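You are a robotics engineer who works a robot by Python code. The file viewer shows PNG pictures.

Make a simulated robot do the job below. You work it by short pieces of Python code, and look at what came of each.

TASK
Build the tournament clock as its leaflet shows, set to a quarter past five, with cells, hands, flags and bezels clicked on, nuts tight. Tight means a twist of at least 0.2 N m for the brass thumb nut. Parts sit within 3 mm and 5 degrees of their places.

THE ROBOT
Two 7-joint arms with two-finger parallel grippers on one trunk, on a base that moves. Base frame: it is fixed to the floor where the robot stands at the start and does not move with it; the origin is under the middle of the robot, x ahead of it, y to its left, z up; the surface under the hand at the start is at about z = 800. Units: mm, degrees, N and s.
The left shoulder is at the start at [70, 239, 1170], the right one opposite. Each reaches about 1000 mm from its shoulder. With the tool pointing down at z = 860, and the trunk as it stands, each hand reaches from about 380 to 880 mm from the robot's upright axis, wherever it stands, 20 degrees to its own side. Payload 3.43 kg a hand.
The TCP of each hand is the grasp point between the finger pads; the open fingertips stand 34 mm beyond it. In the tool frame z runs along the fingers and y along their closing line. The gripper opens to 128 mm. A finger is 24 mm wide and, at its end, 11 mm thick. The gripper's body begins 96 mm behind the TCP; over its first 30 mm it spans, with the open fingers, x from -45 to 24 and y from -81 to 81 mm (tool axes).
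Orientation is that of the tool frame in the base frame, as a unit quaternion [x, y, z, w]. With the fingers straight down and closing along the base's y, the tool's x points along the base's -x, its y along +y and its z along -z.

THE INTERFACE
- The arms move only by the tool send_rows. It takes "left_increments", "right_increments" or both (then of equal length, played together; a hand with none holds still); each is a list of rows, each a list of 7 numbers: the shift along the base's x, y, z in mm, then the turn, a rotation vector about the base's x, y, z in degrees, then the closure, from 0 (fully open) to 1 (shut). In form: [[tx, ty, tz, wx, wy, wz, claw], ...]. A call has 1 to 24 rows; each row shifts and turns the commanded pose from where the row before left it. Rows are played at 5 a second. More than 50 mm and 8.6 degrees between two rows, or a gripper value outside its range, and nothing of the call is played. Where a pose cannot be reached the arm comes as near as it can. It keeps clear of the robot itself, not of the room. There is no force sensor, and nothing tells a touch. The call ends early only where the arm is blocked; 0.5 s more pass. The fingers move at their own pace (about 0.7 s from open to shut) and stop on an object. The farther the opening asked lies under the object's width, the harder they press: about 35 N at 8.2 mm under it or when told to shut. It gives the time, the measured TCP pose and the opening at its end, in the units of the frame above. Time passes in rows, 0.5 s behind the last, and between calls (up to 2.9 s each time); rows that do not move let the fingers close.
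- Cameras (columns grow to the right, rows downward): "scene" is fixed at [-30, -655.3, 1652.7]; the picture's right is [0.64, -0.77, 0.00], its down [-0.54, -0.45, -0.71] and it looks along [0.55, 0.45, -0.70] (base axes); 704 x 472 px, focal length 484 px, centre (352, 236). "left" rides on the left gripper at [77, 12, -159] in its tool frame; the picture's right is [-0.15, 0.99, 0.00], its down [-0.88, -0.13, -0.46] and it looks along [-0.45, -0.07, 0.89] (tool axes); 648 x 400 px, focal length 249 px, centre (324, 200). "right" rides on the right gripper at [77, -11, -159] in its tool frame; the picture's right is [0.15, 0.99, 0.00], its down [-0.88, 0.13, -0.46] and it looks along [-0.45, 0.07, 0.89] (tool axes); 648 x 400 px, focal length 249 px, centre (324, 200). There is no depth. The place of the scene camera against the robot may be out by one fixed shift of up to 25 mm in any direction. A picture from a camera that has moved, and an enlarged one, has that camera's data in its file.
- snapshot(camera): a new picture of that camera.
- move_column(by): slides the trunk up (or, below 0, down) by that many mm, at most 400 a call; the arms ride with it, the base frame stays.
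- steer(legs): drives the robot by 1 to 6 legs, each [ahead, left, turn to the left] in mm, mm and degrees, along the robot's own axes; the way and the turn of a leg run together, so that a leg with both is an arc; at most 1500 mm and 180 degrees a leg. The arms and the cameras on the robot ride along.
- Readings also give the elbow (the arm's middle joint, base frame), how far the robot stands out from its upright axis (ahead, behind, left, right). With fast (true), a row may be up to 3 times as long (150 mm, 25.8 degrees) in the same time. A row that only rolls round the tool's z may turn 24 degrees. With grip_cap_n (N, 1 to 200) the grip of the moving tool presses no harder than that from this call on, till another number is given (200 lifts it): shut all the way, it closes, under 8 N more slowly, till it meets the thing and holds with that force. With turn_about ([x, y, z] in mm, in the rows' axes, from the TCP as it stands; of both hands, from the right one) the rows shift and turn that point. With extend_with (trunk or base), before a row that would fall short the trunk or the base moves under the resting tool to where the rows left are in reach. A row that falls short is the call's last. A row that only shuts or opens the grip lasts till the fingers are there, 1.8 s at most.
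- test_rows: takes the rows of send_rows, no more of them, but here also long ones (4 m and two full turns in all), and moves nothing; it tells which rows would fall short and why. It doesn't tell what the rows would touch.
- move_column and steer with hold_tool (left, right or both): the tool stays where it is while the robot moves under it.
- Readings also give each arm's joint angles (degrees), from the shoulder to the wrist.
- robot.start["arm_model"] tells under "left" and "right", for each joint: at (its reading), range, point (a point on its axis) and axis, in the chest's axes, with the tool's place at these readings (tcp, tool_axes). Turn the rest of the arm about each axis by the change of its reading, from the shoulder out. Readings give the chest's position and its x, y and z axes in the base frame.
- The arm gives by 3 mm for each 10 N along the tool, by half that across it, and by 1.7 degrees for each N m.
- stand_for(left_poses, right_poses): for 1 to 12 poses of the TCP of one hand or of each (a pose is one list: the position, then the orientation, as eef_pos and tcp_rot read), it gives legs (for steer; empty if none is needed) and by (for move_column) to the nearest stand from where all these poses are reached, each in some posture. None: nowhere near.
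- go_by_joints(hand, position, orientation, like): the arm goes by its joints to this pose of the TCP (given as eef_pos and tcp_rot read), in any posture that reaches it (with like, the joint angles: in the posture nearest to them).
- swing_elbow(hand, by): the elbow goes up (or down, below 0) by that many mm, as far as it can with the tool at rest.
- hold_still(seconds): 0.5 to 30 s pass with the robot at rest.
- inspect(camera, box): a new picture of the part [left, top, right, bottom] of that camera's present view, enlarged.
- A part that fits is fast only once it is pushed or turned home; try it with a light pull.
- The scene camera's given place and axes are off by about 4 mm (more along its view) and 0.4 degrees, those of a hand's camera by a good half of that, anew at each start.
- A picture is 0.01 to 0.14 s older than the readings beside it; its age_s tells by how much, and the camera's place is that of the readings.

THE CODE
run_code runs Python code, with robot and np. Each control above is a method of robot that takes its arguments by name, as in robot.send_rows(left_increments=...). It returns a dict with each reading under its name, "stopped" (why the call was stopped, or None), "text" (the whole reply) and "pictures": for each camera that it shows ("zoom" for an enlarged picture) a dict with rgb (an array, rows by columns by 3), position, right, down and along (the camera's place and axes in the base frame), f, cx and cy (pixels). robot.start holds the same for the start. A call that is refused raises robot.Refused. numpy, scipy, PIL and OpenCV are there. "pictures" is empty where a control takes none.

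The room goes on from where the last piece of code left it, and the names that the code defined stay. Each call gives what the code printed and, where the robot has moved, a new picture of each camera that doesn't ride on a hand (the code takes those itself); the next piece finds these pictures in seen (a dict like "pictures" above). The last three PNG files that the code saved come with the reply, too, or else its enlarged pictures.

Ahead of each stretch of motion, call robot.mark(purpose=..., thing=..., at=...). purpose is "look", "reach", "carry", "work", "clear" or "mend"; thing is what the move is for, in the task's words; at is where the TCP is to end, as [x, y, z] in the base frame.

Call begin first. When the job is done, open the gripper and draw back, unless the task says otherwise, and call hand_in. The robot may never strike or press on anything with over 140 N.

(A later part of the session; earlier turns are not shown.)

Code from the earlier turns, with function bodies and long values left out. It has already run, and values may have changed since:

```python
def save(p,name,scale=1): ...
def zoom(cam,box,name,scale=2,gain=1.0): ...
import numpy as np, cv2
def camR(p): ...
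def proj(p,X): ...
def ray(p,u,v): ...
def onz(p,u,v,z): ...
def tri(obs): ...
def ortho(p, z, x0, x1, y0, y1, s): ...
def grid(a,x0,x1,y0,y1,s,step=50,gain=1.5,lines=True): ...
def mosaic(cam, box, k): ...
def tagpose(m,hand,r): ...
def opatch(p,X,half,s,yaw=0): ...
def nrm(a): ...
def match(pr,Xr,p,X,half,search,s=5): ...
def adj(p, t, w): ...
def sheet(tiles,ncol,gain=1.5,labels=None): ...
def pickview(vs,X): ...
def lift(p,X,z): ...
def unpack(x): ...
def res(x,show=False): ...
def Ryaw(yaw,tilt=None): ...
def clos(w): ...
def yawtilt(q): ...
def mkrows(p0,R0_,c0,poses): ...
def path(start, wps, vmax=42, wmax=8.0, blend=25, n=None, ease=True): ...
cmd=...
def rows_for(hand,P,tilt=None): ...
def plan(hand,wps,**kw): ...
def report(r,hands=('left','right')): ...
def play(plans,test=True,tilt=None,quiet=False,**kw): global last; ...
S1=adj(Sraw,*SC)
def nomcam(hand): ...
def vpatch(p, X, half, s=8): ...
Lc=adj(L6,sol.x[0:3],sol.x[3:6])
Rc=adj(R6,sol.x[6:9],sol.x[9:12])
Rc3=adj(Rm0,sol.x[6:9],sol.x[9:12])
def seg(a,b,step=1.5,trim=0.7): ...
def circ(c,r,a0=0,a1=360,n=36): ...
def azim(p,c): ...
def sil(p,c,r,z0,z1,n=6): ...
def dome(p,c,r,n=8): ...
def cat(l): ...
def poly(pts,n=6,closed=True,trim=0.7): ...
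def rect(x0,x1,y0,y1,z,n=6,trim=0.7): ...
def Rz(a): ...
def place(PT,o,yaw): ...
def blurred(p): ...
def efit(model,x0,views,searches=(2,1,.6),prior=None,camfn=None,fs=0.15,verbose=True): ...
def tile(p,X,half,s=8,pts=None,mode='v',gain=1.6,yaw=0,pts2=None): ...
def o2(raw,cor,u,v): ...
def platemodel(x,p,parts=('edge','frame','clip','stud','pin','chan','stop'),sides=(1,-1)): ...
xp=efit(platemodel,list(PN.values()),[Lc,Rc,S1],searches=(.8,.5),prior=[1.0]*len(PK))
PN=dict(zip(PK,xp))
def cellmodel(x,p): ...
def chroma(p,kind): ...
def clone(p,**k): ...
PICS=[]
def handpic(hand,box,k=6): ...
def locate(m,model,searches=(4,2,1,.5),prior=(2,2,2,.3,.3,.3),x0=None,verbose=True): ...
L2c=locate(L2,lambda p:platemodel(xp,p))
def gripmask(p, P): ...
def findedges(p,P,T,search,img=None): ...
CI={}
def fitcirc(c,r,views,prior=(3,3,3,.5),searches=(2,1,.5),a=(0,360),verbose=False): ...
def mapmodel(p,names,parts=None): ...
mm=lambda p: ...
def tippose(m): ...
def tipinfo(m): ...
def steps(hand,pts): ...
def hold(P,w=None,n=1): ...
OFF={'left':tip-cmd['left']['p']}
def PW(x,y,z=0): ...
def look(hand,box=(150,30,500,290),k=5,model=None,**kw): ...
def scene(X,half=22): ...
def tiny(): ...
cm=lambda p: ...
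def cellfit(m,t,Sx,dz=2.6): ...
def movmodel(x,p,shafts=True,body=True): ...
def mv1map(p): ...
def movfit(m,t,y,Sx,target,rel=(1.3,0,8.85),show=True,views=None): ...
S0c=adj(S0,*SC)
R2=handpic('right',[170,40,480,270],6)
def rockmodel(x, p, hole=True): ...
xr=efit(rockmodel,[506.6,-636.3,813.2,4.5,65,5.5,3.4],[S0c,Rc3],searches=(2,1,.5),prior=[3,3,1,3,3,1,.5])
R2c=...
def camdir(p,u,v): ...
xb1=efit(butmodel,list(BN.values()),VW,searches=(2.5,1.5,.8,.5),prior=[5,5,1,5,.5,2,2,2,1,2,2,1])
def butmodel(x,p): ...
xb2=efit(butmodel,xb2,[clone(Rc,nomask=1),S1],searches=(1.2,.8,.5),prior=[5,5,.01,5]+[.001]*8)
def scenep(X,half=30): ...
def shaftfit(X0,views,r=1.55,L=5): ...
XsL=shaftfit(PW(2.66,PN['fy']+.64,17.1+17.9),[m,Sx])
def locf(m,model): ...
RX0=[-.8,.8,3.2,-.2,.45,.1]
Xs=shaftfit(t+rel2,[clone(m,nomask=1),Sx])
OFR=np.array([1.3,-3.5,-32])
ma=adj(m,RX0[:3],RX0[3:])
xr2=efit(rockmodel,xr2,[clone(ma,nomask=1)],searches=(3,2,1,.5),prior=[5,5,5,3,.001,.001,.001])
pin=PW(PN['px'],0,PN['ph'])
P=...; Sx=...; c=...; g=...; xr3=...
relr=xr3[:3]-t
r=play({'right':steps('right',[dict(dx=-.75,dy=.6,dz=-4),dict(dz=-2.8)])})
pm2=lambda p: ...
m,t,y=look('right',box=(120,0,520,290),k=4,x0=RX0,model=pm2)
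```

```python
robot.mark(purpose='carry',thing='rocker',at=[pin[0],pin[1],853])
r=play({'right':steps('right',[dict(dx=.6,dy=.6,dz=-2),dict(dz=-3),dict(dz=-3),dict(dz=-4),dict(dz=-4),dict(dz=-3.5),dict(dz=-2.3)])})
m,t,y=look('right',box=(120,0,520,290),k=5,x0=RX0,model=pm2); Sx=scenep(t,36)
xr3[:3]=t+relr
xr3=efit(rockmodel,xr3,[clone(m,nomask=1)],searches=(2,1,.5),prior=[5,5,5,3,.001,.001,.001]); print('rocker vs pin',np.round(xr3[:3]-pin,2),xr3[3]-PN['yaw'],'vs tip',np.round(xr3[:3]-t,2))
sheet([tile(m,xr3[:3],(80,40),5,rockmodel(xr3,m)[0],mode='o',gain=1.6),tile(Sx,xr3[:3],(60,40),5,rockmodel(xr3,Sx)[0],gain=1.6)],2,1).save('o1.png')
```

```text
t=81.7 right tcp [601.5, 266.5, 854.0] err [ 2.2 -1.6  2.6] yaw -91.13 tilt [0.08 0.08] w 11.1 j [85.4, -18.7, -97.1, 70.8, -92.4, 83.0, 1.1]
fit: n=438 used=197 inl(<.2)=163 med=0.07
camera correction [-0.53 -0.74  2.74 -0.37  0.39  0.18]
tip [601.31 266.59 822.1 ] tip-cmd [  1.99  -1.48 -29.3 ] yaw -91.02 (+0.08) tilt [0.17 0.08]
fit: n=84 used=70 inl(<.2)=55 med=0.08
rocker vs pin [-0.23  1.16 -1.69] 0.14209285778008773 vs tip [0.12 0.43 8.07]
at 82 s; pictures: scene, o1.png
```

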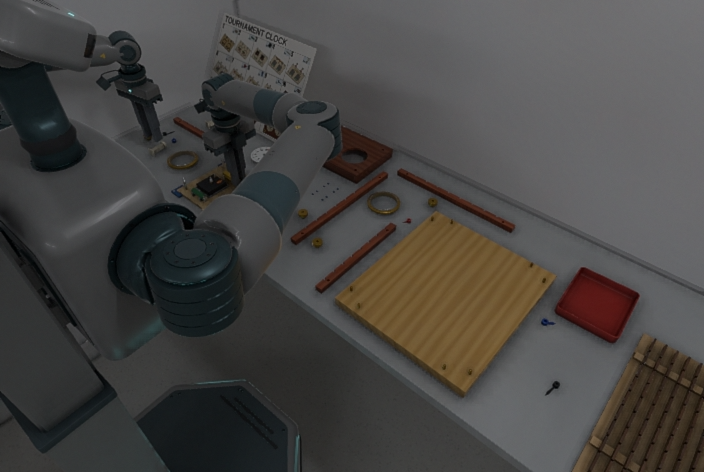

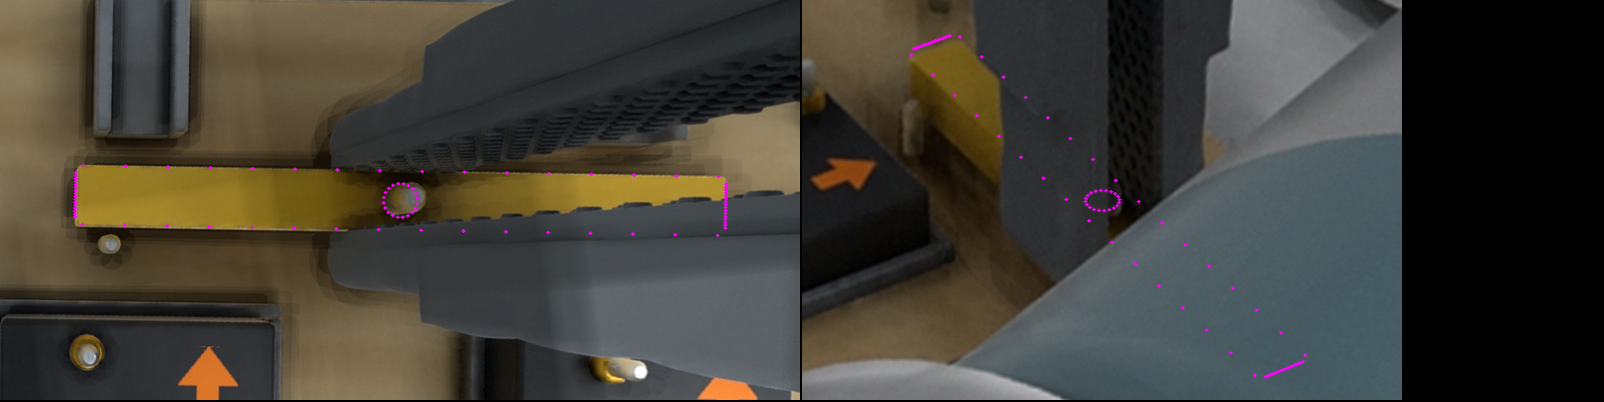

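```python
def hubmodel(x,p,side=True):
    # x,y,ztop,R,hole r,height
    az=azim(p,x[:2]); L=[circ(x[:3],x[3],n=28),circ(x[:3],x[4],n=14)]
    if side: L.append(sil(p,x[:2],x[3],x[2]-x[5]+2,x[2]-1,3))
    return cat(L)
R2b=adj(R2,RX0[:3],RX0[3:])
HB={}
for n,x0,vs in (('f1',[745,455,810,6,2.2,9],[L2c,Lc,Rc,S1]),('f2',[783,-166,810,6,2.2,9],[Rc,S1,L2c]),('h1',[620.5,601,809,7,3.2,8],[Lc,L2c,S1]),('m1',[625,657,811.5,6,1.8,10],[Lc,L2c,S1]),('h2',[712.5,-567.5,809,7,3.2,8],[R2c,S0c,Rc3]),('m2',[591,-643,811.5,6,1.8,10],[R2c,S0c,Rc3])):
    HB[n]=efit(hubmodel,x0,[clone(v,nomask=1) for v in vs],searches=(2.5,1.5,.8,.5),prior=[3,3,2,.3,.3,.001],verbose=False); print(n,np.round(HB[n],2))
    HB[n+'v']=vs
T_=[];BK={}
for n in ('f1','f2','h1','m1','h2','m2'):
    p=HB[n+'v'][0]; X=np.r_[HB[n][:2],802.5]; T_.append(tile(p,X,(36,36),7,hubmodel(HB[n],p)[0],mode='o',gain=1.7)); BK[n]=tile.back
sheet(T_,3,1,['f1','f2','h1','m1','h2','m2']).save('o1.png')
c=cmd['left']
for T in ((783,-166,838,-44),(745,455,838,-11),(797,-80,840,0),(883,150,860,0)):
    print(T,robot.test_rows(left_increments=[[0,0,40,0,0,0,.8],[T[0]-c['p'][0],T[1]-c['p'][1],0,0,0,T[3]-c['yaw'],.8],[0,0,T[2]-c['p'][2]-40,0,0,0,.8]])['text'])
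```

```text
f1 [745.22 455.52 809.49   5.97   1.59   9.  ]
f2 [ 784.26 -166.93  810.21    6.16    2.06    9.  ]
h1 [618.46 598.35 812.89   6.83   3.32   8.  ]
m1 [625.27 659.16 810.35   5.77   1.96  10.  ]
h2 [ 711.06 -567.53  808.96    6.89    4.01    8.  ]
m2 [ 590.71 -643.36  810.8     5.61    1.96   10.  ]
(783, -166, 838, -44) left hand would fall short: row 2, 3 (row 2: the arm would meet the other arm; short by 558.0 mm and 37.0 degrees; the last pose is in reach with the trunk moved by -100.0 mm; with extend_with the robot looks for a place from which the rows are in reach)
(745, 455, 838, -11) every row is in reach
(797, -80, 840, 0) left hand would fall short: row 2, 3 (row 2: the arm would meet the other arm; short by 474.0 mm and 6.0 degrees; another posture of the arm reaches the last pose; with extend_with the robot looks for a place from which the rows are in reach)
(883, 150, 860, 0) every row is in reach
at 82 s; pictures: scene, o1.png
```

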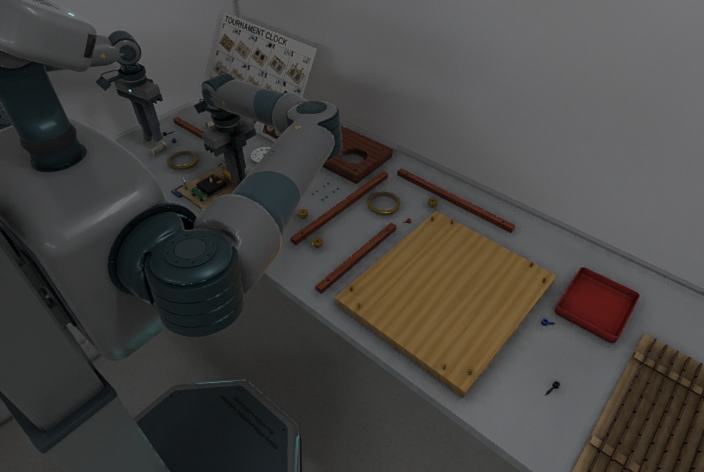

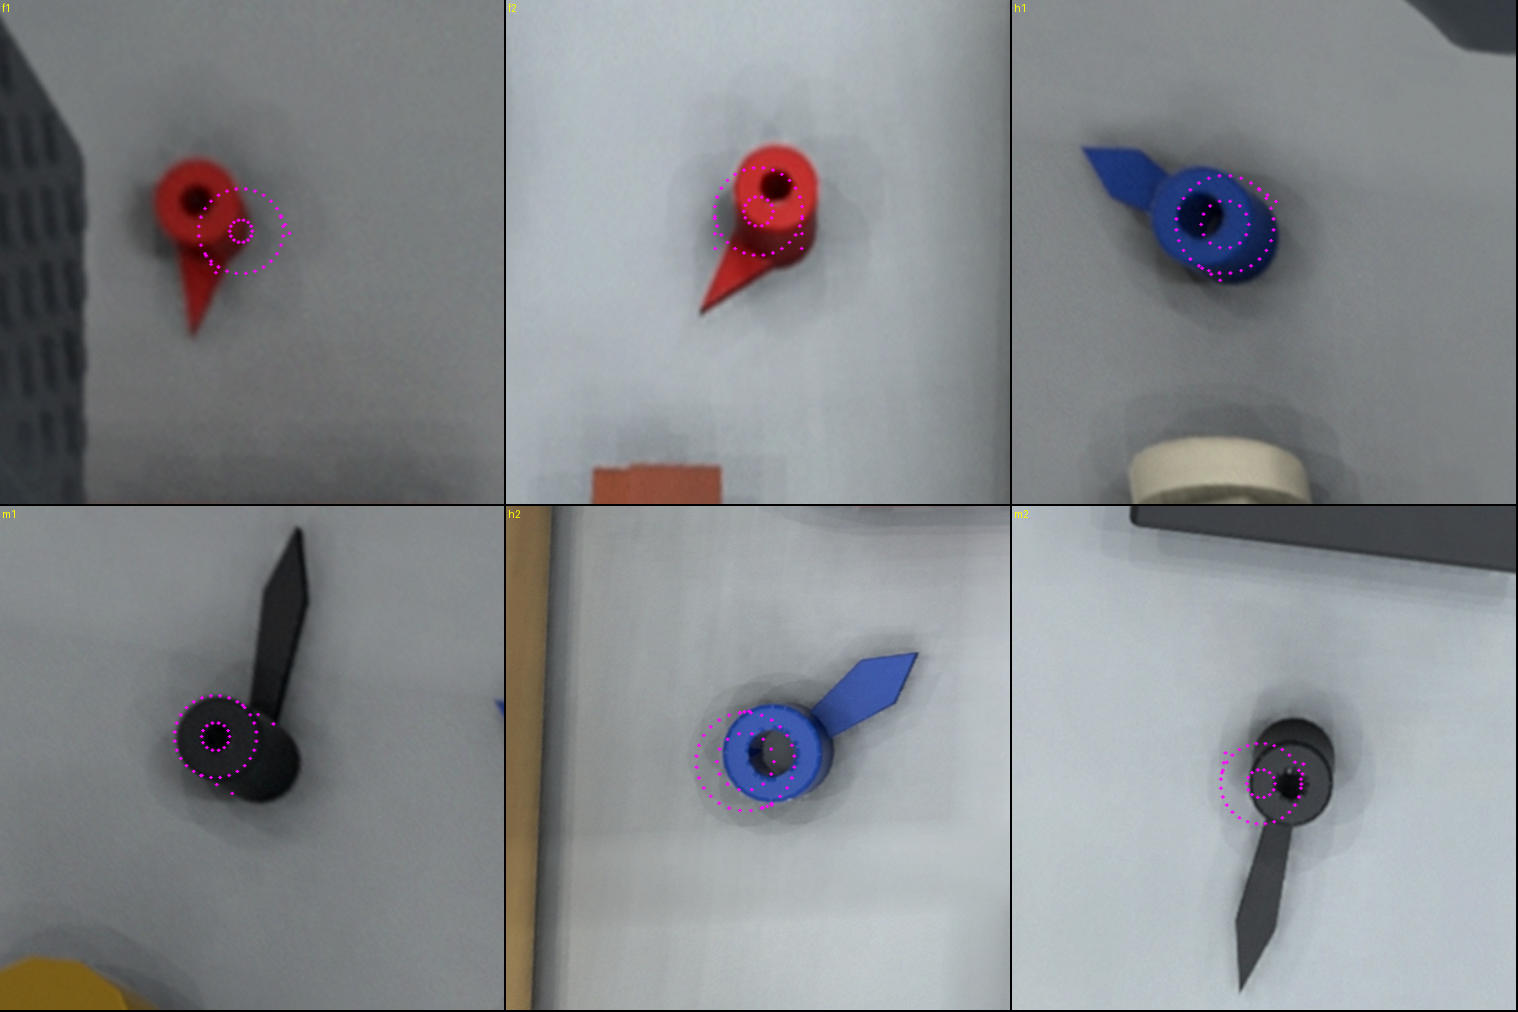

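```python
pk={'f1':((196,201),(193,337),810.3),'f2':((270,186),(193,316),810.3),'h1':((188,217),(70,147),809.3),'m1':((216,231),(299,19),810.5),'h2':((266,247),(412,147),809.3),'m2':((279,278),(228,487),810.5)}
T_=[];AZ={}
for n,(c_,t_,z_) in pk.items():
    vs=HB[n+'v']; x0=np.r_[onz(*BK[n](*c_),z_),{'f':6,'h':7,'m':5.8}[n[0]],{'f':2.2,'h':3.5,'m':2}[n[0]],z_-801.3]
    HB[n]=efit(hubmodel,x0,[clone(v,nomask=1) for v in vs],searches=(1,.6,.4),prior=[3,3,2,.3,.3,.001],verbose=False)
    tp=onz(*BK[n](*t_),802.4); d=tp-HB[n][:3]; AZ[n]=np.degrees(np.arctan2(d[1],d[0])); print(n,np.round(HB[n],2),'pointer az %.1f len %.1f'%(AZ[n],np.hypot(*d[:2])))
    T_+=[tile(p,HB[n][:3]-[0,0,3],(11,11),11,hubmodel(HB[n],p)[0],gain=1.7) for p in vs[:3]]
sheet(T_,6,1).save('o1.png')
```

```text
f1 [749.45 461.76 809.39   5.87   2.2    9.  ] pointer az 172.4 len 16.4
f2 [ 788.31 -169.39  809.5     5.87    2.21    9.  ] pointer az 140.3 len 17.1
h1 [621.14 603.87 809.25   6.95   3.24   8.  ] pointer az 59.0 len 23.9
m1 [625.27 659.18 810.32   5.75   1.95   9.2 ] pointer az -11.4 len 34.0
h2 [ 712.29 -571.32  809.87    6.84    3.33    8.  ] pointer az -54.1 len 23.5
m2 [ 590.37 -647.53  810.63    5.86    1.91    9.2 ] pointer az 167.1 len 34.1
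at 82 s; pictures: o1.png
```

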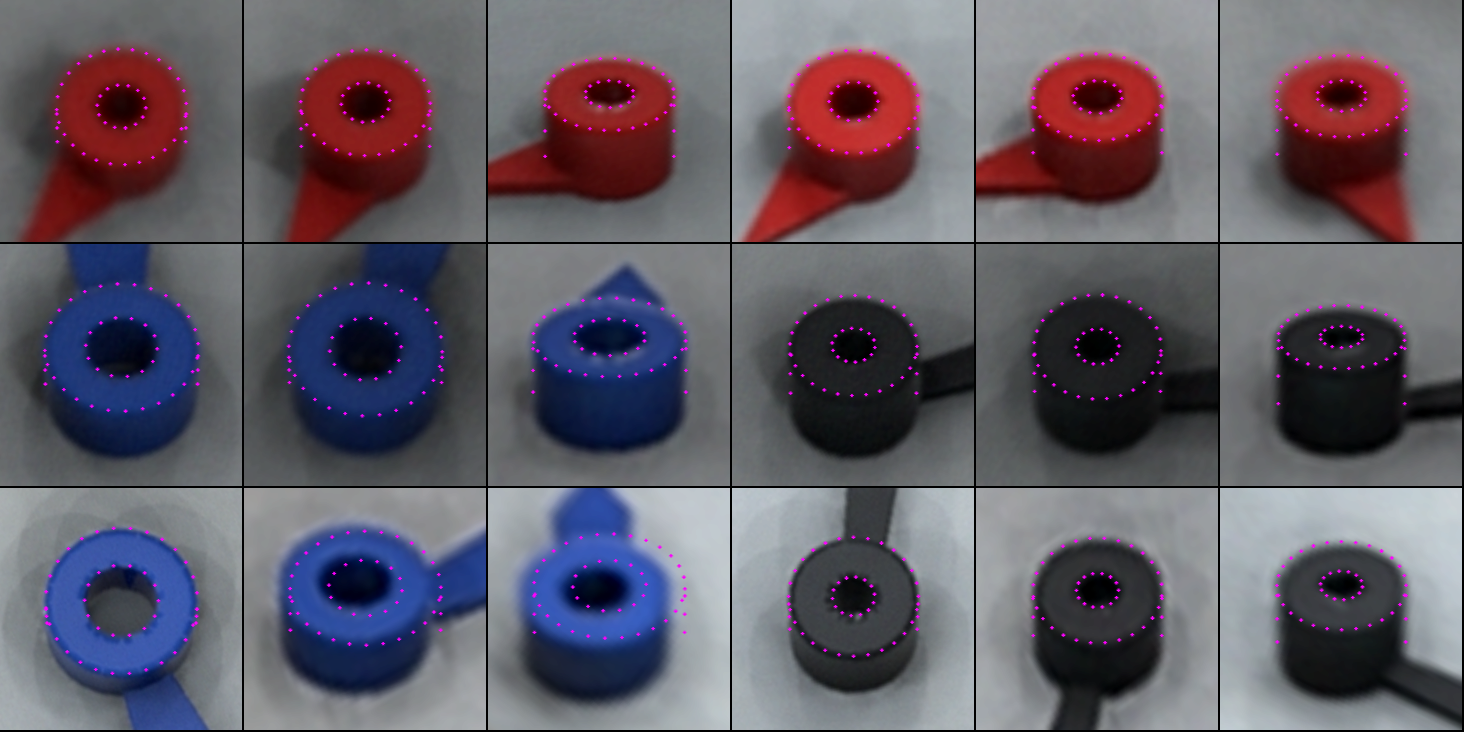

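```python
CI['bez1']=None
def leftmap(p): return cat([hubmodel(HB['h1'],p),hubmodel(HB['m1'],p),mapmodel(p,['nutC','h1','h5']),butmodel(xb1,p)])
LX0=[0,-.3,-.8,0.03,-.08,-.18]
m,t,y=look('left',box=(120,20,560,290),k=4,model=leftmap,x0=LX0,prior=(1,1,1,.03,.03,.03))
c=cmd['right']['p'].copy()
robot.mark(purpose='clear',thing='rocker',at=[c[0],c[1],880])
play({'right':steps('right',[dict(w=20,dz=1.5),dict(dz=4)])},quiet=True)
gr=np.array([788.3,-169.4,850])-[2,-2,-32]
gl=np.array([xb1[0],xb1[1],827])-OFF['left']
robot.mark(purpose='reach',thing='button',at=gl.tolist())
PR=hold(plan('right',[(c[0],c[1],915,-91,20),(gr[0],gr[1],915,-50.7,24),(*gr,-50.7,24)],blend=30,vmax=42))
PL=plan('left',[(*gl,xb1[3],26)],n=5)
r=play({'right':PR,'left':PL})
m,t,y=look('left',box=(120,20,560,290),k=5,model=leftmap,x0=LX0,prior=(1,1,1,.03,.03,.03))
xb=efit(butmodel,xb1,[m],searches=(1.5,.8,.5),prior=[5,5,.01,5]+[.001]*8); print(np.round(xb[:4],2),'vs tip',np.round(xb[:3]-t,2),xb[3]-y)
Sx=scenep(PW(60,0,10),44)
lv=np.vstack([seg(PW(70,-52.2-6,h),PW(70,-52.2+6,h),5)[0] for h in (0,4,6)])
sheet([tile(m,xb[:3],(50,42),6,butmodel(xb,m)[0],mode='o',gain=1.8),tile(Rc,PW(70,-52.2,6),(16,14),18,lv),tile(L2c,PW(70,-52.2,6),(16,14),18,lv)],3,1).save('o1.png')
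```

```text
fit: n=253 used=150 inl(<.2)=118 med=0.09
camera correction [ 1.64 -0.38 -0.21  0.04 -0.07 -0.24]
tip [558.57 596.91 849.13] tip-cmd [ -1.3    3.32 -32.67] yaw 8.89 (-0.12) tilt [0.05 0.18]
t=86.9 right tcp [786.2, -167.8, 882.9] err [-0.1 -0.4  0.9] yaw -50.57 tilt [-0.05  0.15] w 23.3 j [87.8, 29.4, -93.9, 83.4, -91.5, 84.8, -75.3]
t=86.9 left tcp [558.7, 594.0, 858.9] err [-0.8  1.7 -0.8] yaw 8.83 tilt [ 0.24 -0.1 ] w 26.8 j [82.2, 86.5, -93.0, 104.6, -93.6, 79.5, -152.7]
fit: n=253 used=155 inl(<.2)=131 med=0.07
camera correction [ 0.21 -1.48  0.01  0.03 -0.09 -0.17]
tip [557.84 596.28 826.6 ] tip-cmd [ -1.64   4.01 -33.07] yaw 8.88 (-0.13) tilt [ 0.2  -0.11]
fit: n=85 used=84 inl(<.2)=55 med=0.11
[558.16 595.74 812.13   9.28] vs tip [  0.32  -0.53 -14.47] 0.3952131444510272
at 87 s; pictures: scene, o1.png
```

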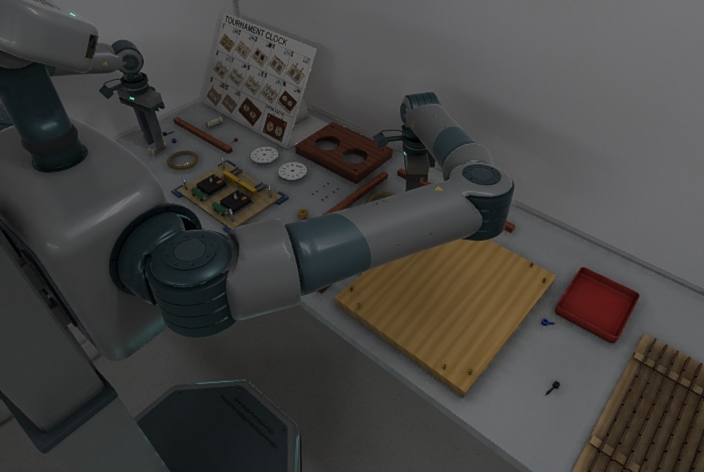

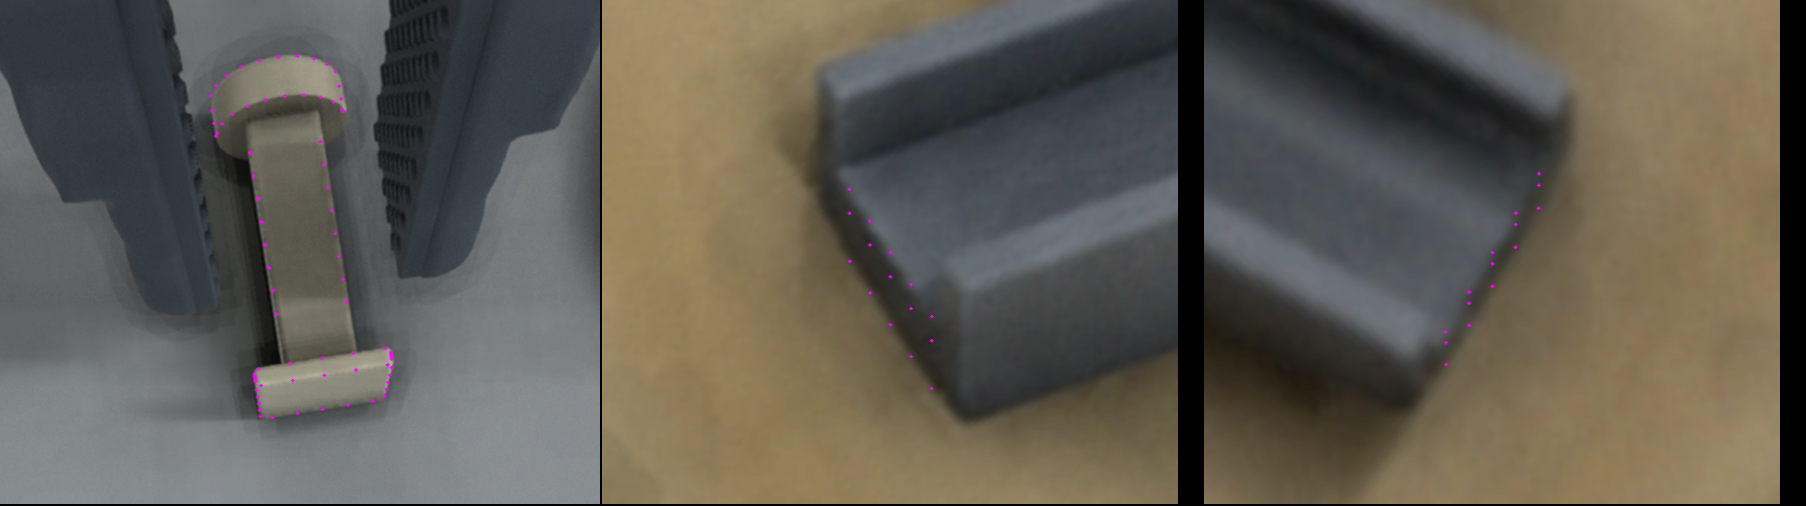

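```python
g=cmd['left']['p']+[.3,-.6,-13.2]
robot.mark(purpose='reach',thing='button',at=g.tolist())
r=play({'left':steps('left',[dict(dx=.3,dy=-.6,dz=-5.5,w=21,dyaw=.3),dict(dz=-5),dict(dz=-2.7),dict(),dict(w=0)])})
def leftmap2(p): return cat([hubmodel(HB['h1'],p),hubmodel(HB['m1'],p),mapmodel(p,['nutC','h1','h5']),platemodel(xp,p,('edge',))])
m,t,y=look('left',box=(60,20,560,290),k=4,model=leftmap2,x0=LX0,prior=(1,1,1,.03,.03,.03))
xb=efit(butmodel,xb,[clone(m,nomask=1)],searches=(1.5,.8,.5),prior=[5,5,.01,5]+[.001]*8); print(np.round(xb[:4],2),'vs tip',np.round(Rz(-y)@(xb[:3]-t),2),xb[3]-y)
sheet([tile(m,xb[:3],(40,42),6,butmodel(xb,m)[0],mode='o',gain=1.8)],1,1).save('o1.png')
```

```text
t=88.4 left tcp [558.9, 594.9, 847.0] err [-0.9  3.2  0.5] yaw 9.29 tilt [0.11 0.01] w 10.7 j [80.9, 86.1, -93.6, 104.0, -93.9, 77.8, -152.4]
fit: n=248 used=65 inl(<.2)=55 med=0.09
camera correction [ 0.92 -1.55 -0.77  0.04 -0.06 -0.19]
tip [558.01 596.24 814.77] tip-cmd [ -1.77   4.57 -31.71] yaw 9.42 (+0.12) tilt [0.04 0.04]
fit: n=85 used=73 inl(<.2)=54 med=0.12
[558.15 595.51 812.13   7.28] vs tip [ 0.02 -0.75 -2.63] -2.138272236285233
at 88 s; pictures: scene, o1.png
```

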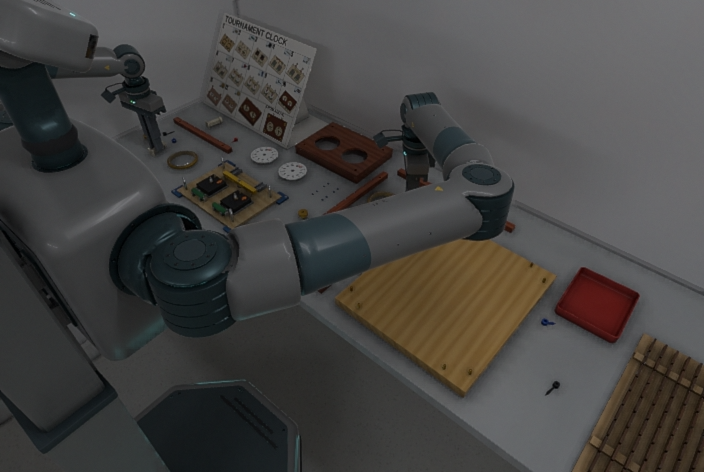

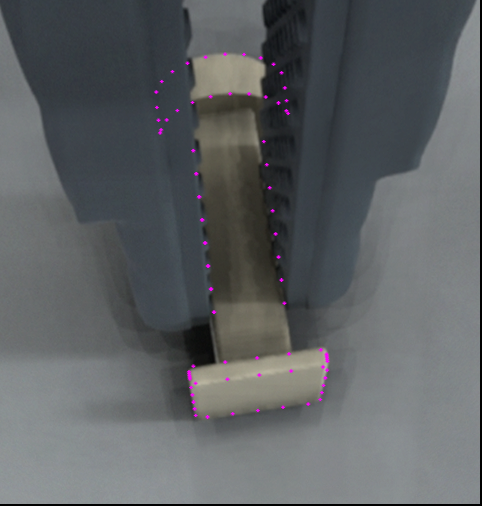

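```python
bL=PW(88.6,PN['chy'],12.2); bR=PW(88.6,-PN['chy'],12.2); print(bL,bR)
c=cmd['left']['p'].copy(); g=bL+[0,0,24]-np.array([-1.9,2.4,-31.8])
robot.mark(purpose='carry',thing='button',at=g.tolist())
r=play({'left':hold(plan('left',[(c[0],c[1],912,9.3,0),(g[0],g[1],912,-1.0,0),(*g,-1.0,0)],blend=24,vmax=36))})
def butfit(m,t,y,Sx,target,rel=(0,0,-2.6)):
    x0=xb1.copy(); x0[:3]=t+Rz(y)@np.array(rel); x0[3]=y
    x=efit(butmodel,x0,[m,Sx],searches=(1.2,.8,.5),prior=[5,5,2,.3]+[.001]*8)
    print('button vs place',np.round(Rz(-PN['yaw'])@(x[:3]-target),2),'yaw',round(x[3]-PN['yaw'],2),'vs tip',np.round(Rz(-y)@(x[:3]-t),2))
    sheet([tile(p,x[:3]-[0,0,0],(40,44),7,butmodel(x,p)[0],mode=md,gain=1.8) for p,md in zip((m,Sx),'ov')],2,1).save('o1.png'); return x
m,t,y=look('left',box=(120,0,560,290),x0=LX0,model=pm2); Sx=scenep(t,30); xb=butfit(m,t,y,Sx,bL)
```

```text
[635.14234655 317.41047364 823.0438214 ] [633.08140509 213.03724661 823.0438214 ]
t=91.3 left tcp [634.1, 315.9, 879.8] err [-2.9  0.9  1. ] yaw -1.03 tilt [0.12 0.11] w 10.7 j [88.4, 57.6, -95.8, 115.9, -94.1, 84.0, -122.5]
fit: n=438 used=275 inl(<.2)=213 med=0.09
camera correction [-0.81 -0.49  0.41  0.06 -0.   -0.11]
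tip [635.08 317.03 847.42] tip-cmd [ -1.96   2.02 -31.42] yaw -1.01 (-0.01) tilt [0.04 0.09]
fit: n=170 used=99 inl(<.2)=52 med=0.18
button vs place [-0.52 -0.43 21.1 ] yaw -0.39 vs tip [-0.46 -0.04 -3.28]
at 91 s; pictures: scene, o1.png
```

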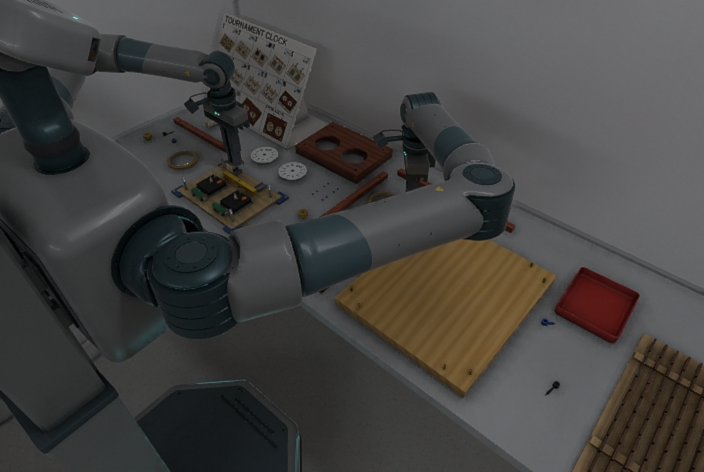

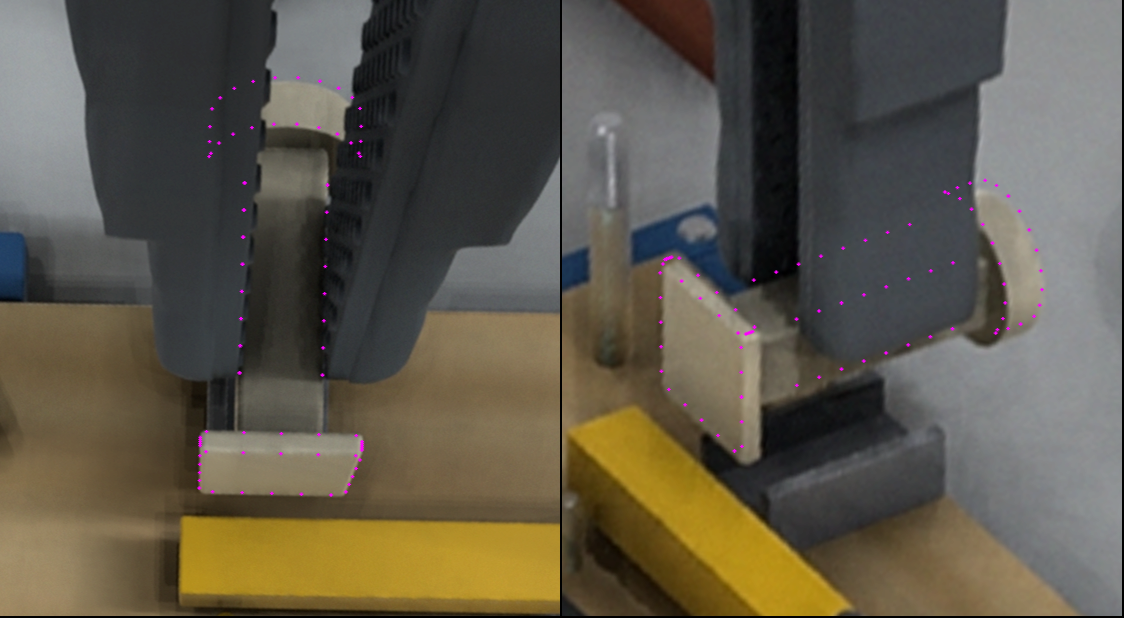

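```python
relb=xb[:3]-t
robot.mark(purpose='carry',thing='button',at=[bL[0],bL[1],866])
r=play({'left':steps('left',[dict(dx=.4,dy=.3,dz=-5),dict(dz=-5.5),dict(dz=-2.5)])})
m,t,y=look('left',box=(120,0,560,290),k=4,x0=LX0,model=pm2); print('button vs place',np.round(t+relb-bL,2)); tiny()
```

```text
t=92.2 left tcp [636.1, 316.9, 867.5] err [-1.3  1.6  1.7] yaw -1.15 tilt [0.12 0.11] w 10.7 j [87.2, 57.4, -96.2, 115.4, -95.3, 82.9, -122.7]
fit: n=438 used=259 inl(<.2)=199 med=0.08
camera correction [-1.74  0.64 -1.2   0.14 -0.19 -0.15]
tip [636.36 317.42 835.27] tip-cmd [ -1.08   2.11 -30.58] yaw -0.99 (+0.01) tilt [0.17 0.07]
button vs place [ 0.75 -0.02  8.94]
at 92 s; pictures: scene, o0.png
```

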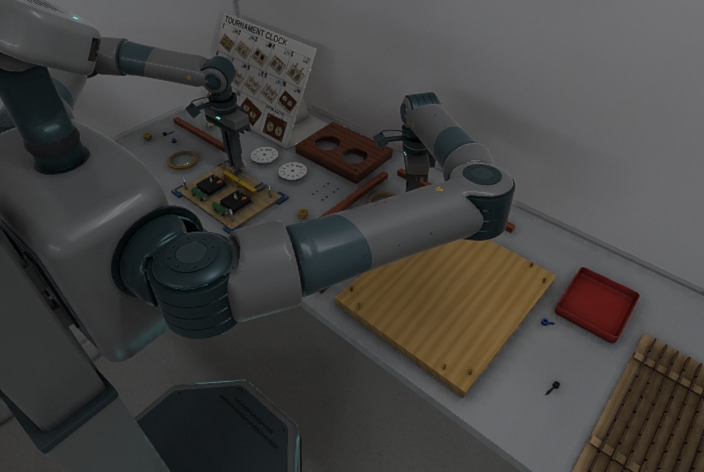

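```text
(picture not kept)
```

```python
robot.mark(purpose='carry',thing='button',at=[bL[0],bL[1],858])
r=play({'left':steps('left',[dict(dx=-.6,dz=-2),dict(dz=-3),dict(dz=-3),dict(dz=-2.3)])})
m,t,y=look('left',box=(120,0,560,290),x0=LX0,model=pm2); Sx=scenep(t,30); xb=butfit(m,t,y,Sx,bL,rel=(-.4,0,-3))
```

```text
t=93.1 left tcp [636.1, 317.3, 860.8] err [-0.7  2.   5.3] yaw -1.03 tilt [ 0.11 -0.  ] w 10.7 j [86.3, 57.4, -96.4, 115.4, -96.2, 82.3, -122.6]
fit: n=438 used=261 inl(<.2)=214 med=0.07
camera correction [-1.5   0.71 -0.48 -0.01 -0.02 -0.13]
tip [635.16 317.51 827.97] tip-cmd [ -1.68   2.2  -27.58] yaw -0.99 (+0.01) tilt [ 0.17 -0.01]
fit: n=170 used=89 inl(<.2)=70 med=0.10
button vs place [-0.03 -0.    0.3 ] yaw -0.26 vs tip [-0.04 -0.1  -4.63]
at 93 s; pictures: scene, o1.png
```

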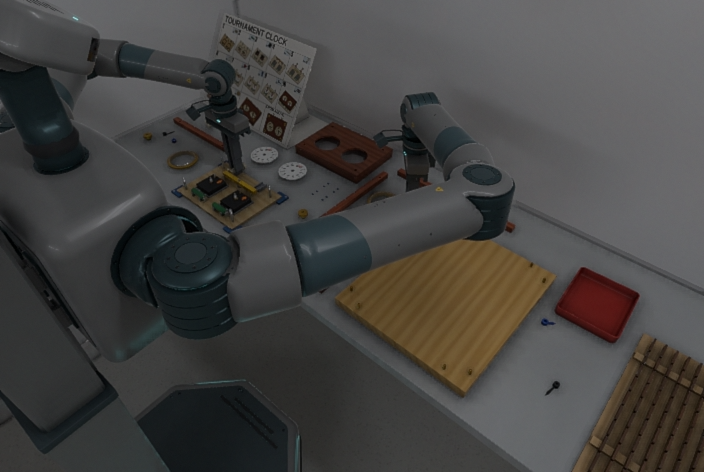

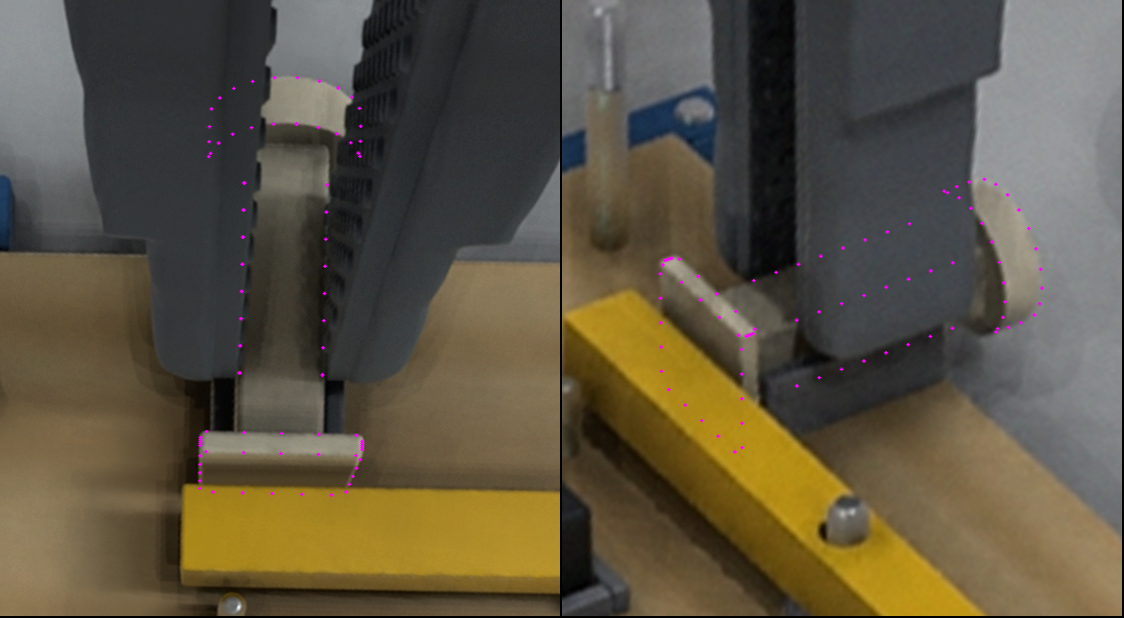

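```python
c=cmd['left']['p'].copy()
robot.mark(purpose='clear',thing='button',at=[c[0],c[1],890])
play({'left':steps('left',[dict(dz=3.2),dict(w=20,dz=.8),dict(dz=4)])},quiet=True)
g=np.array([xb2[0],xb2[1],827])-np.array([-1.7,3.5,-32.3])
robot.mark(purpose='reach',thing='button',at=g.tolist())
r=play({'left':hold(plan('left',[(c[0],c[1],903,-1,22),(g[0],g[1],903,xb2[3],26),(*g,xb2[3],26)],blend=24,vmax=36))})
if r:
    def leftmap3(p): return cat([mapmodel(p,['h1','h5']),hubmodel(HB['f1'],p),hubmodel(HB['h1'],p),hubmodel(HB['m1'],p)])
    m,t,y=look('left',box=(100,0,560,290),k=4,model=leftmap3,x0=LX0,prior=(1,1,1,.03,.03,.03))
    xb=efit(butmodel,xb2,[m,S1],searches=(2.5,1.5,.8,.5),prior=[5,5,.01,5]+[.001]*8); print(np.round(xb[:4],2),'vs tip',np.round(xb[:3]-t,2),xb[3]-y)
    sheet([tile(m,xb[:3],(50,42),6,butmodel(xb,m)[0],mode='o',gain=1.8)],1,1).save('o1.png')
```

```text
NOT PLAYED left hand would fall short: row 9, 10 (row 9: joint 7 at its end (1 is at the shoulder); short by 23.0 mm and 1.0 degrees; another posture of the arm reaches the last pose; with extend_with the robot looks for a place from which the rows are in reach)
at 95 s; pictures: scene
```

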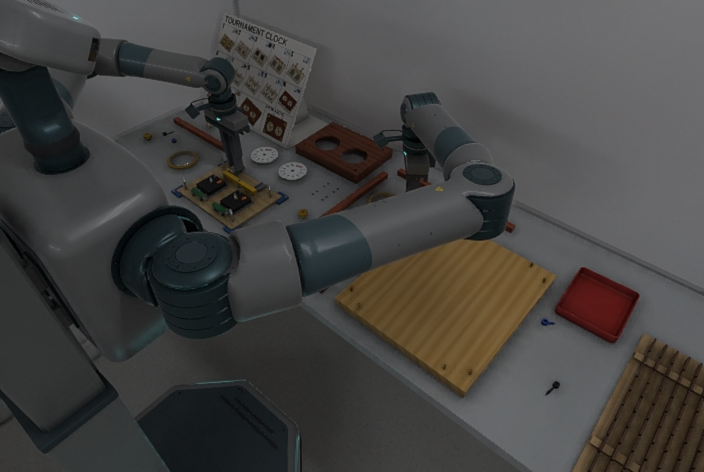

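```python
for ps in (-10,-9,-8,-7,-6,-5,-4,-3):
    P=hold(plan('left',[(c[0],c[1],903,-1,22),(g[0],g[1],903,ps,26),(g[0],g[1],845,ps,26)],blend=24,vmax=36))
    print(ps,robot.test_rows(left_increments=rows_for('left',P))['text'][:150])
tiny()
```

```text
-10 left hand would fall short: row 9, 10, 11 (row 9: joint 7 at its end (1 is at the shoulder); short by 3.0 mm and 0.0 degrees; another posture of the a
-9 left hand would fall short: row 10, 11 (row 10: joint 7 at its end (1 is at the shoulder); short by 33.0 mm and 1.0 degrees; another posture of the ar
-8 left hand would fall short: row 10, 11 (row 10: joint 7 at its end (1 is at the shoulder); short by 28.0 mm and 1.0 degrees; another posture of the ar
-7 left hand would fall short: row 10, 11 (row 10: joint 7 at its end (1 is at the shoulder); short by 24.0 mm and 1.0 degrees; another posture of the ar
-6 left hand would fall short: row 10, 11 (row 10: joint 7 at its end (1 is at the shoulder); short by 19.0 mm and 1.0 degrees; another posture of the ar
-5 left hand would fall short: row 10, 11 (row 10: joint 7 at its end (1 is at the shoulder); short by 16.0 mm and 0.0 degrees; another posture of the ar
-4 left hand would fall short: row 10, 11 (row 10: joint 7 at its end (1 is at the shoulder); short by 12.0 mm and 0.0 degrees; another posture of the ar
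-3 left hand would fall short: row 10, 11 (row 10: joint 7 at its end (1 is at the shoulder); short by 5.0 mm and 0.0 degrees; another posture of the arm
at 95 s; pictures: scene, o0.png
```

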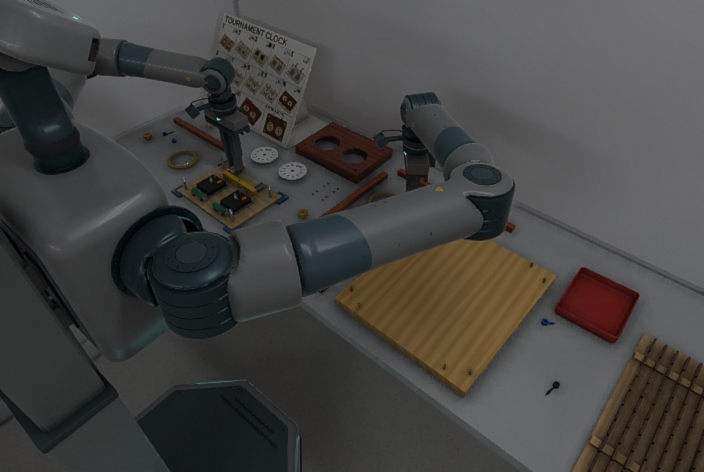

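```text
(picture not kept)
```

```python
# leaflet plane: bottom edge on the table, plus one printed mark seen from two cameras
b0=onz(S1,39+400,617,802); b1=onz(S1,541+400,893,802); print(b0,b1)
X,e=tri([(S1,530+400,746),(L2c,*proj(L2c,[980-144.5/1.5,740-610/1.5,814]))]); print(X,e)
n=np.cross(b1-b0,X-b0); n/=np.linalg.norm(n); print(n,np.degrees(np.arcsin(n[2])))
for uv in ((163+400,75),(723+400,293)):
    d=ray(S1,*uv); o=np.array(S1['position']); print(o+d*((b0-o)@n)/(d@n))
for z in (940,1000,1030,1080):
    print(z, b0[0]-(n[1]*(586-b0[1])+n[2]*(z-b0[2]))/n[0])
Sx=scenep(t+[-40,0,190],40)
tp,_=tippose(PICS[-1]); tp=tp+[0,0,8]
gr_=np.array([tp+[-x,12,34+z] for x in (77,90,100,110,120) for z in (140,160,180,200)])
sheet([tile(Sx,tp+[-50,0,190],(110,90),4,gr_,gain=2)],1,1).save('o1.png')
```

```text
[830.04440802 730.36698455 802.        ] [819.13947618 307.19796067 802.        ]
[846.66786737 334.78369964 863.9040978 ] [np.float64(0.010746888147056372), np.float64(0.010746888146973027)]
[-0.91734026  0.02363957  0.39740158] 23.41583916326645
[ 950.15026623  685.44251484 1081.91819481]
[ 939.68792552  273.54912801 1082.26911305]
940 886.1071884101906
1000 912.0998283673065
1030 925.0961483458644
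1080 946.7566816434611
at 95 s; pictures: o1.png
```

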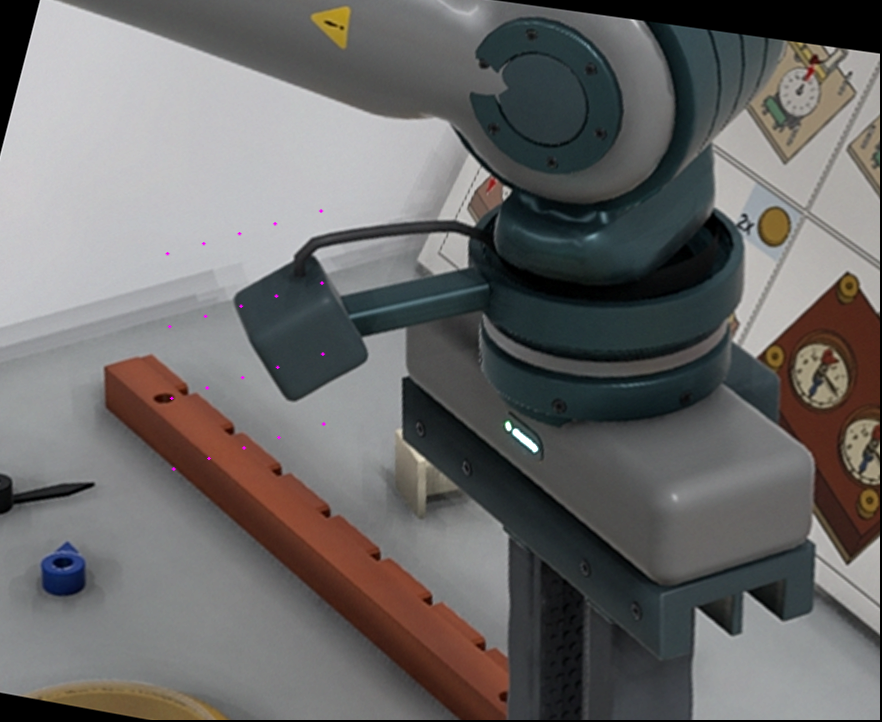

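```python
g=np.array([xb2[0],xb2[1],827])-np.array([-1.7,3.0,-32.3])
robot.mark(purpose='reach',thing='button',at=g.tolist())
ps=xb2[3]+180
P=hold(plan('left',[(c[0],c[1],900,8,22),(g[0],g[1],900,ps-8,26),(*g,ps,26)],blend=20,vmax=30,wmax=8.5)); print(len(P))
r=play({'left':P})
if r:
    def leftmap3(p): return cat([mapmodel(p,['h1','h5']),hubmodel(HB['f1'],p),hubmodel(HB['h1'],p),hubmodel(HB['m1'],p),butmodel(xb2,p)])
    m,t,y=look('left',box=(100,0,560,290),k=4,model=leftmap3,x0=LX0,prior=(1,1,1,.03,.03,.03))
    xb=efit(butmodel,xb2,[m],searches=(1.5,.8,.5),prior=[5,5,.01,5]+[.001]*8); print(np.round(xb[:4],2),'vs tip',np.round(xb[:3]-t,2),xb[3]-y)
    sheet([tile(m,xb[:3]-[30,0,0],(125,70),4,leftmap3(m)[0],mode='o',gain=1.8)],1,1).save('o1.png')
```

```text
24
t=99.7 left tcp [761.2, 587.0, 857.6] err [-3.3  4.2 -1.7] yaw 168.52 tilt [-0.11  0.01] w 25.4 j [86.4, 58.5, -95.4, 64.4, -88.1, 81.3, -5.6]
fit: n=277 used=131 inl(<.2)=86 med=0.14
camera correction [-1.99  0.28 -1.05  0.02 -0.08 -0.26]
tip [763.53 589.22 827.06] tip-cmd [ -0.99   6.42 -32.24] yaw 168.59 (-0.23) tilt [-0.16  0.1 ]
fit: n=85 used=53 inl(<.2)=34 med=0.14
[762.73 585.34 812.13 -11.16] vs tip [ -0.79  -3.88 -14.93] -179.7555111332962
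at 100 s; pictures: scene, o1.png
```

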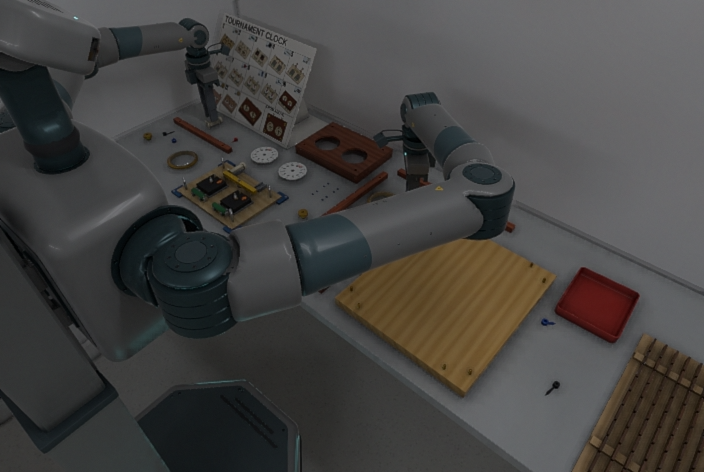

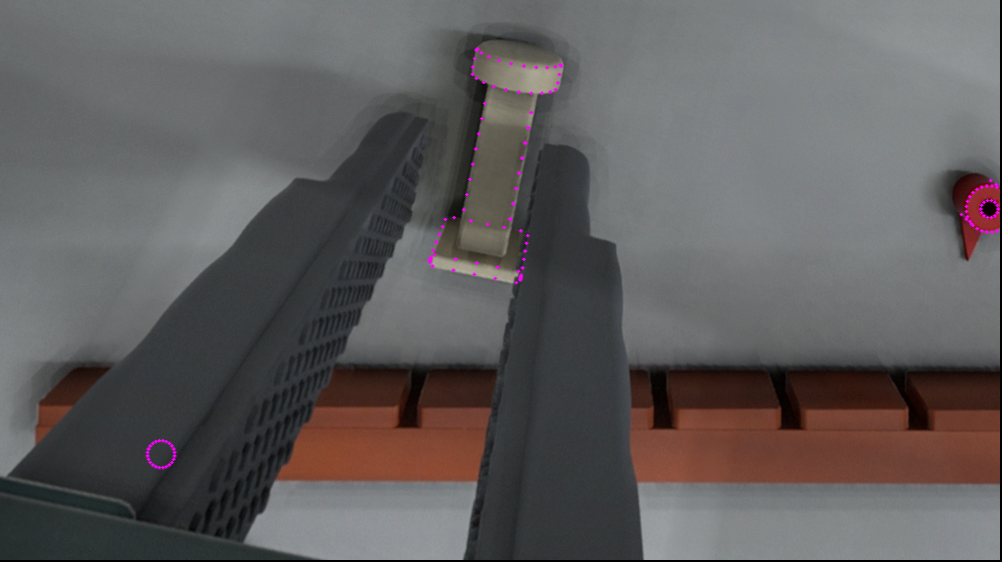

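```python
g=cmd['left']['p']+[-.8,-3.7,-14.4]
robot.mark(purpose='reach',thing='button',at=g.tolist())
r=play({'left':steps('left',[dict(dx=-.8,dy=-3.7,dz=-4.5,w=22,dyaw=.2),dict(dz=-6.4),dict(dz=-3.5),dict(),dict(w=0)])},grip_cap_n=15)
leftmap4=lambda p:cat([mapmodel(p,['h1','h5']),hubmodel(HB['f1'],p)])
m,t,y=look('left',box=(100,0,560,290),k=4,model=leftmap4,x0=LX0,prior=(1,1,1,.03,.03,.03))
Sx=scenep(t,30)
xb=efit(butmodel,xb,[m,Sx],searches=(1.5,.8,.5),prior=[5,5,.01,.5]+[.001]*8); print(np.round(xb[:4],2),'vs tip',np.round(Rz(180-y)@(xb[:3]-t),2),xb[3]-y)
sheet([tile(m,xb[:3],(40,42),6,butmodel(xb,m)[0],mode='o',gain=1.8),tile(Sx,xb[:3],(40,42),6,butmodel(xb,Sx)[0],gain=1.8)],2,1).save('o1.png')
```

```text
t=101.9 left tcp [761.7, 582.1, 844.3] err [-2.   3.  -0.6] yaw 169.09 tilt [-0. -0.] w 11.0 j [85.0, 58.1, -95.4, 64.5, -88.3, 79.9, -4.5]
fit: n=96 used=47 inl(<.2)=33 med=0.13
camera correction [-2.89 -6.11 -1.39  0.03 -0.08 -2.75]
tip [769.71 582.42 811.3 ] tip-cmd [  5.99   3.32 -33.6 ] yaw 166.99 (-2.03) tilt [-1.22  0.36]
fit: n=170 used=85 inl(<.2)=58 med=0.13
[763.73 584.47 812.14 -11.89] vs tip [-6.29  0.65  0.84] -178.884799820817
at 102 s; pictures: scene, o1.png
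```

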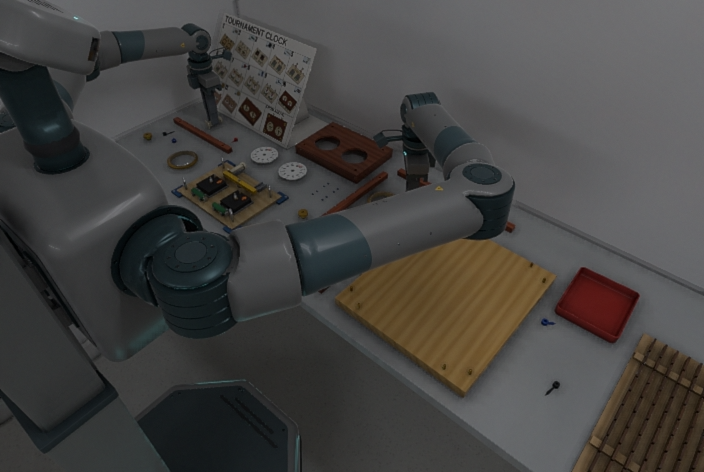

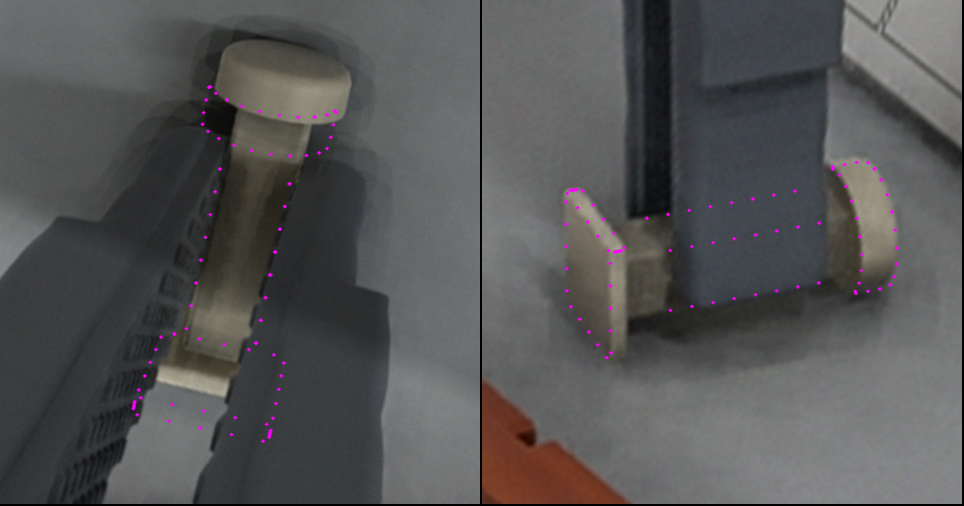

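```python
c=cmd['left']['p'].copy(); g=bR+[0,0,22]-np.array([-1.7,3.0,-31.8])
robot.mark(purpose='carry',thing='button',at=g.tolist())
r=play({'left':hold(plan('left',[(c[0],c[1],902,169,0),(g[0],g[1],902,178.9,0),(*g,178.9,0)],blend=22,vmax=38))})
def butfit(m,t,y,Sx,target,rel=(0,0,-2.6)):
    y=(y+90)%180-90
    x0=xb1.copy(); x0[:3]=t+Rz(y)@np.array(rel); x0[3]=y
    x=efit(butmodel,x0,[m,Sx],searches=(1.2,.8,.5),prior=[5,5,2,.3]+[.001]*8)
    print('button vs place',np.round(Rz(-PN['yaw'])@(x[:3]-target),2),'yaw',round(x[3]-PN['yaw'],2),'vs tip',np.round(Rz(-y)@(x[:3]-t),2))
    sheet([tile(p,x[:3]-[0,0,0],(40,44),7,butmodel(x,p)[0],mode=md,gain=1.8) for p,md in zip((m,Sx),'ov')],2,1).save('o1.png'); return x
m,t,y=look('left',box=(120,0,560,290),x0=LX0,model=pm2); Sx=scenep(t,30); xb=butfit(m,t,y,Sx,bR,rel=(0,0,-1))
```

```text
t=105.2 left tcp [633.4, 212.6, 877.1] err [-1.4  2.6  0.3] yaw 178.74 tilt [ 0.11 -0.  ] w 11.0 j [88.3, 45.4, -96.2, 117.4, -94.8, 84.0, 71.1]
fit: n=438 used=151 inl(<.2)=134 med=0.08
camera correction [ 0.81 -0.64 -1.69  0.19  0.01 -0.31]
tip [633.56 213.74 844.07] tip-cmd [ -1.22   3.71 -32.77] yaw 178.87 (-0.03) tilt [ 0.11 -0.  ]
fit: n=170 used=84 inl(<.2)=54 med=0.12
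button vs place [-0.49  0.8  21.09] yaw -0.19 vs tip [-0.96  0.09  0.07]
at 105 s; pictures: scene, o1.png
```

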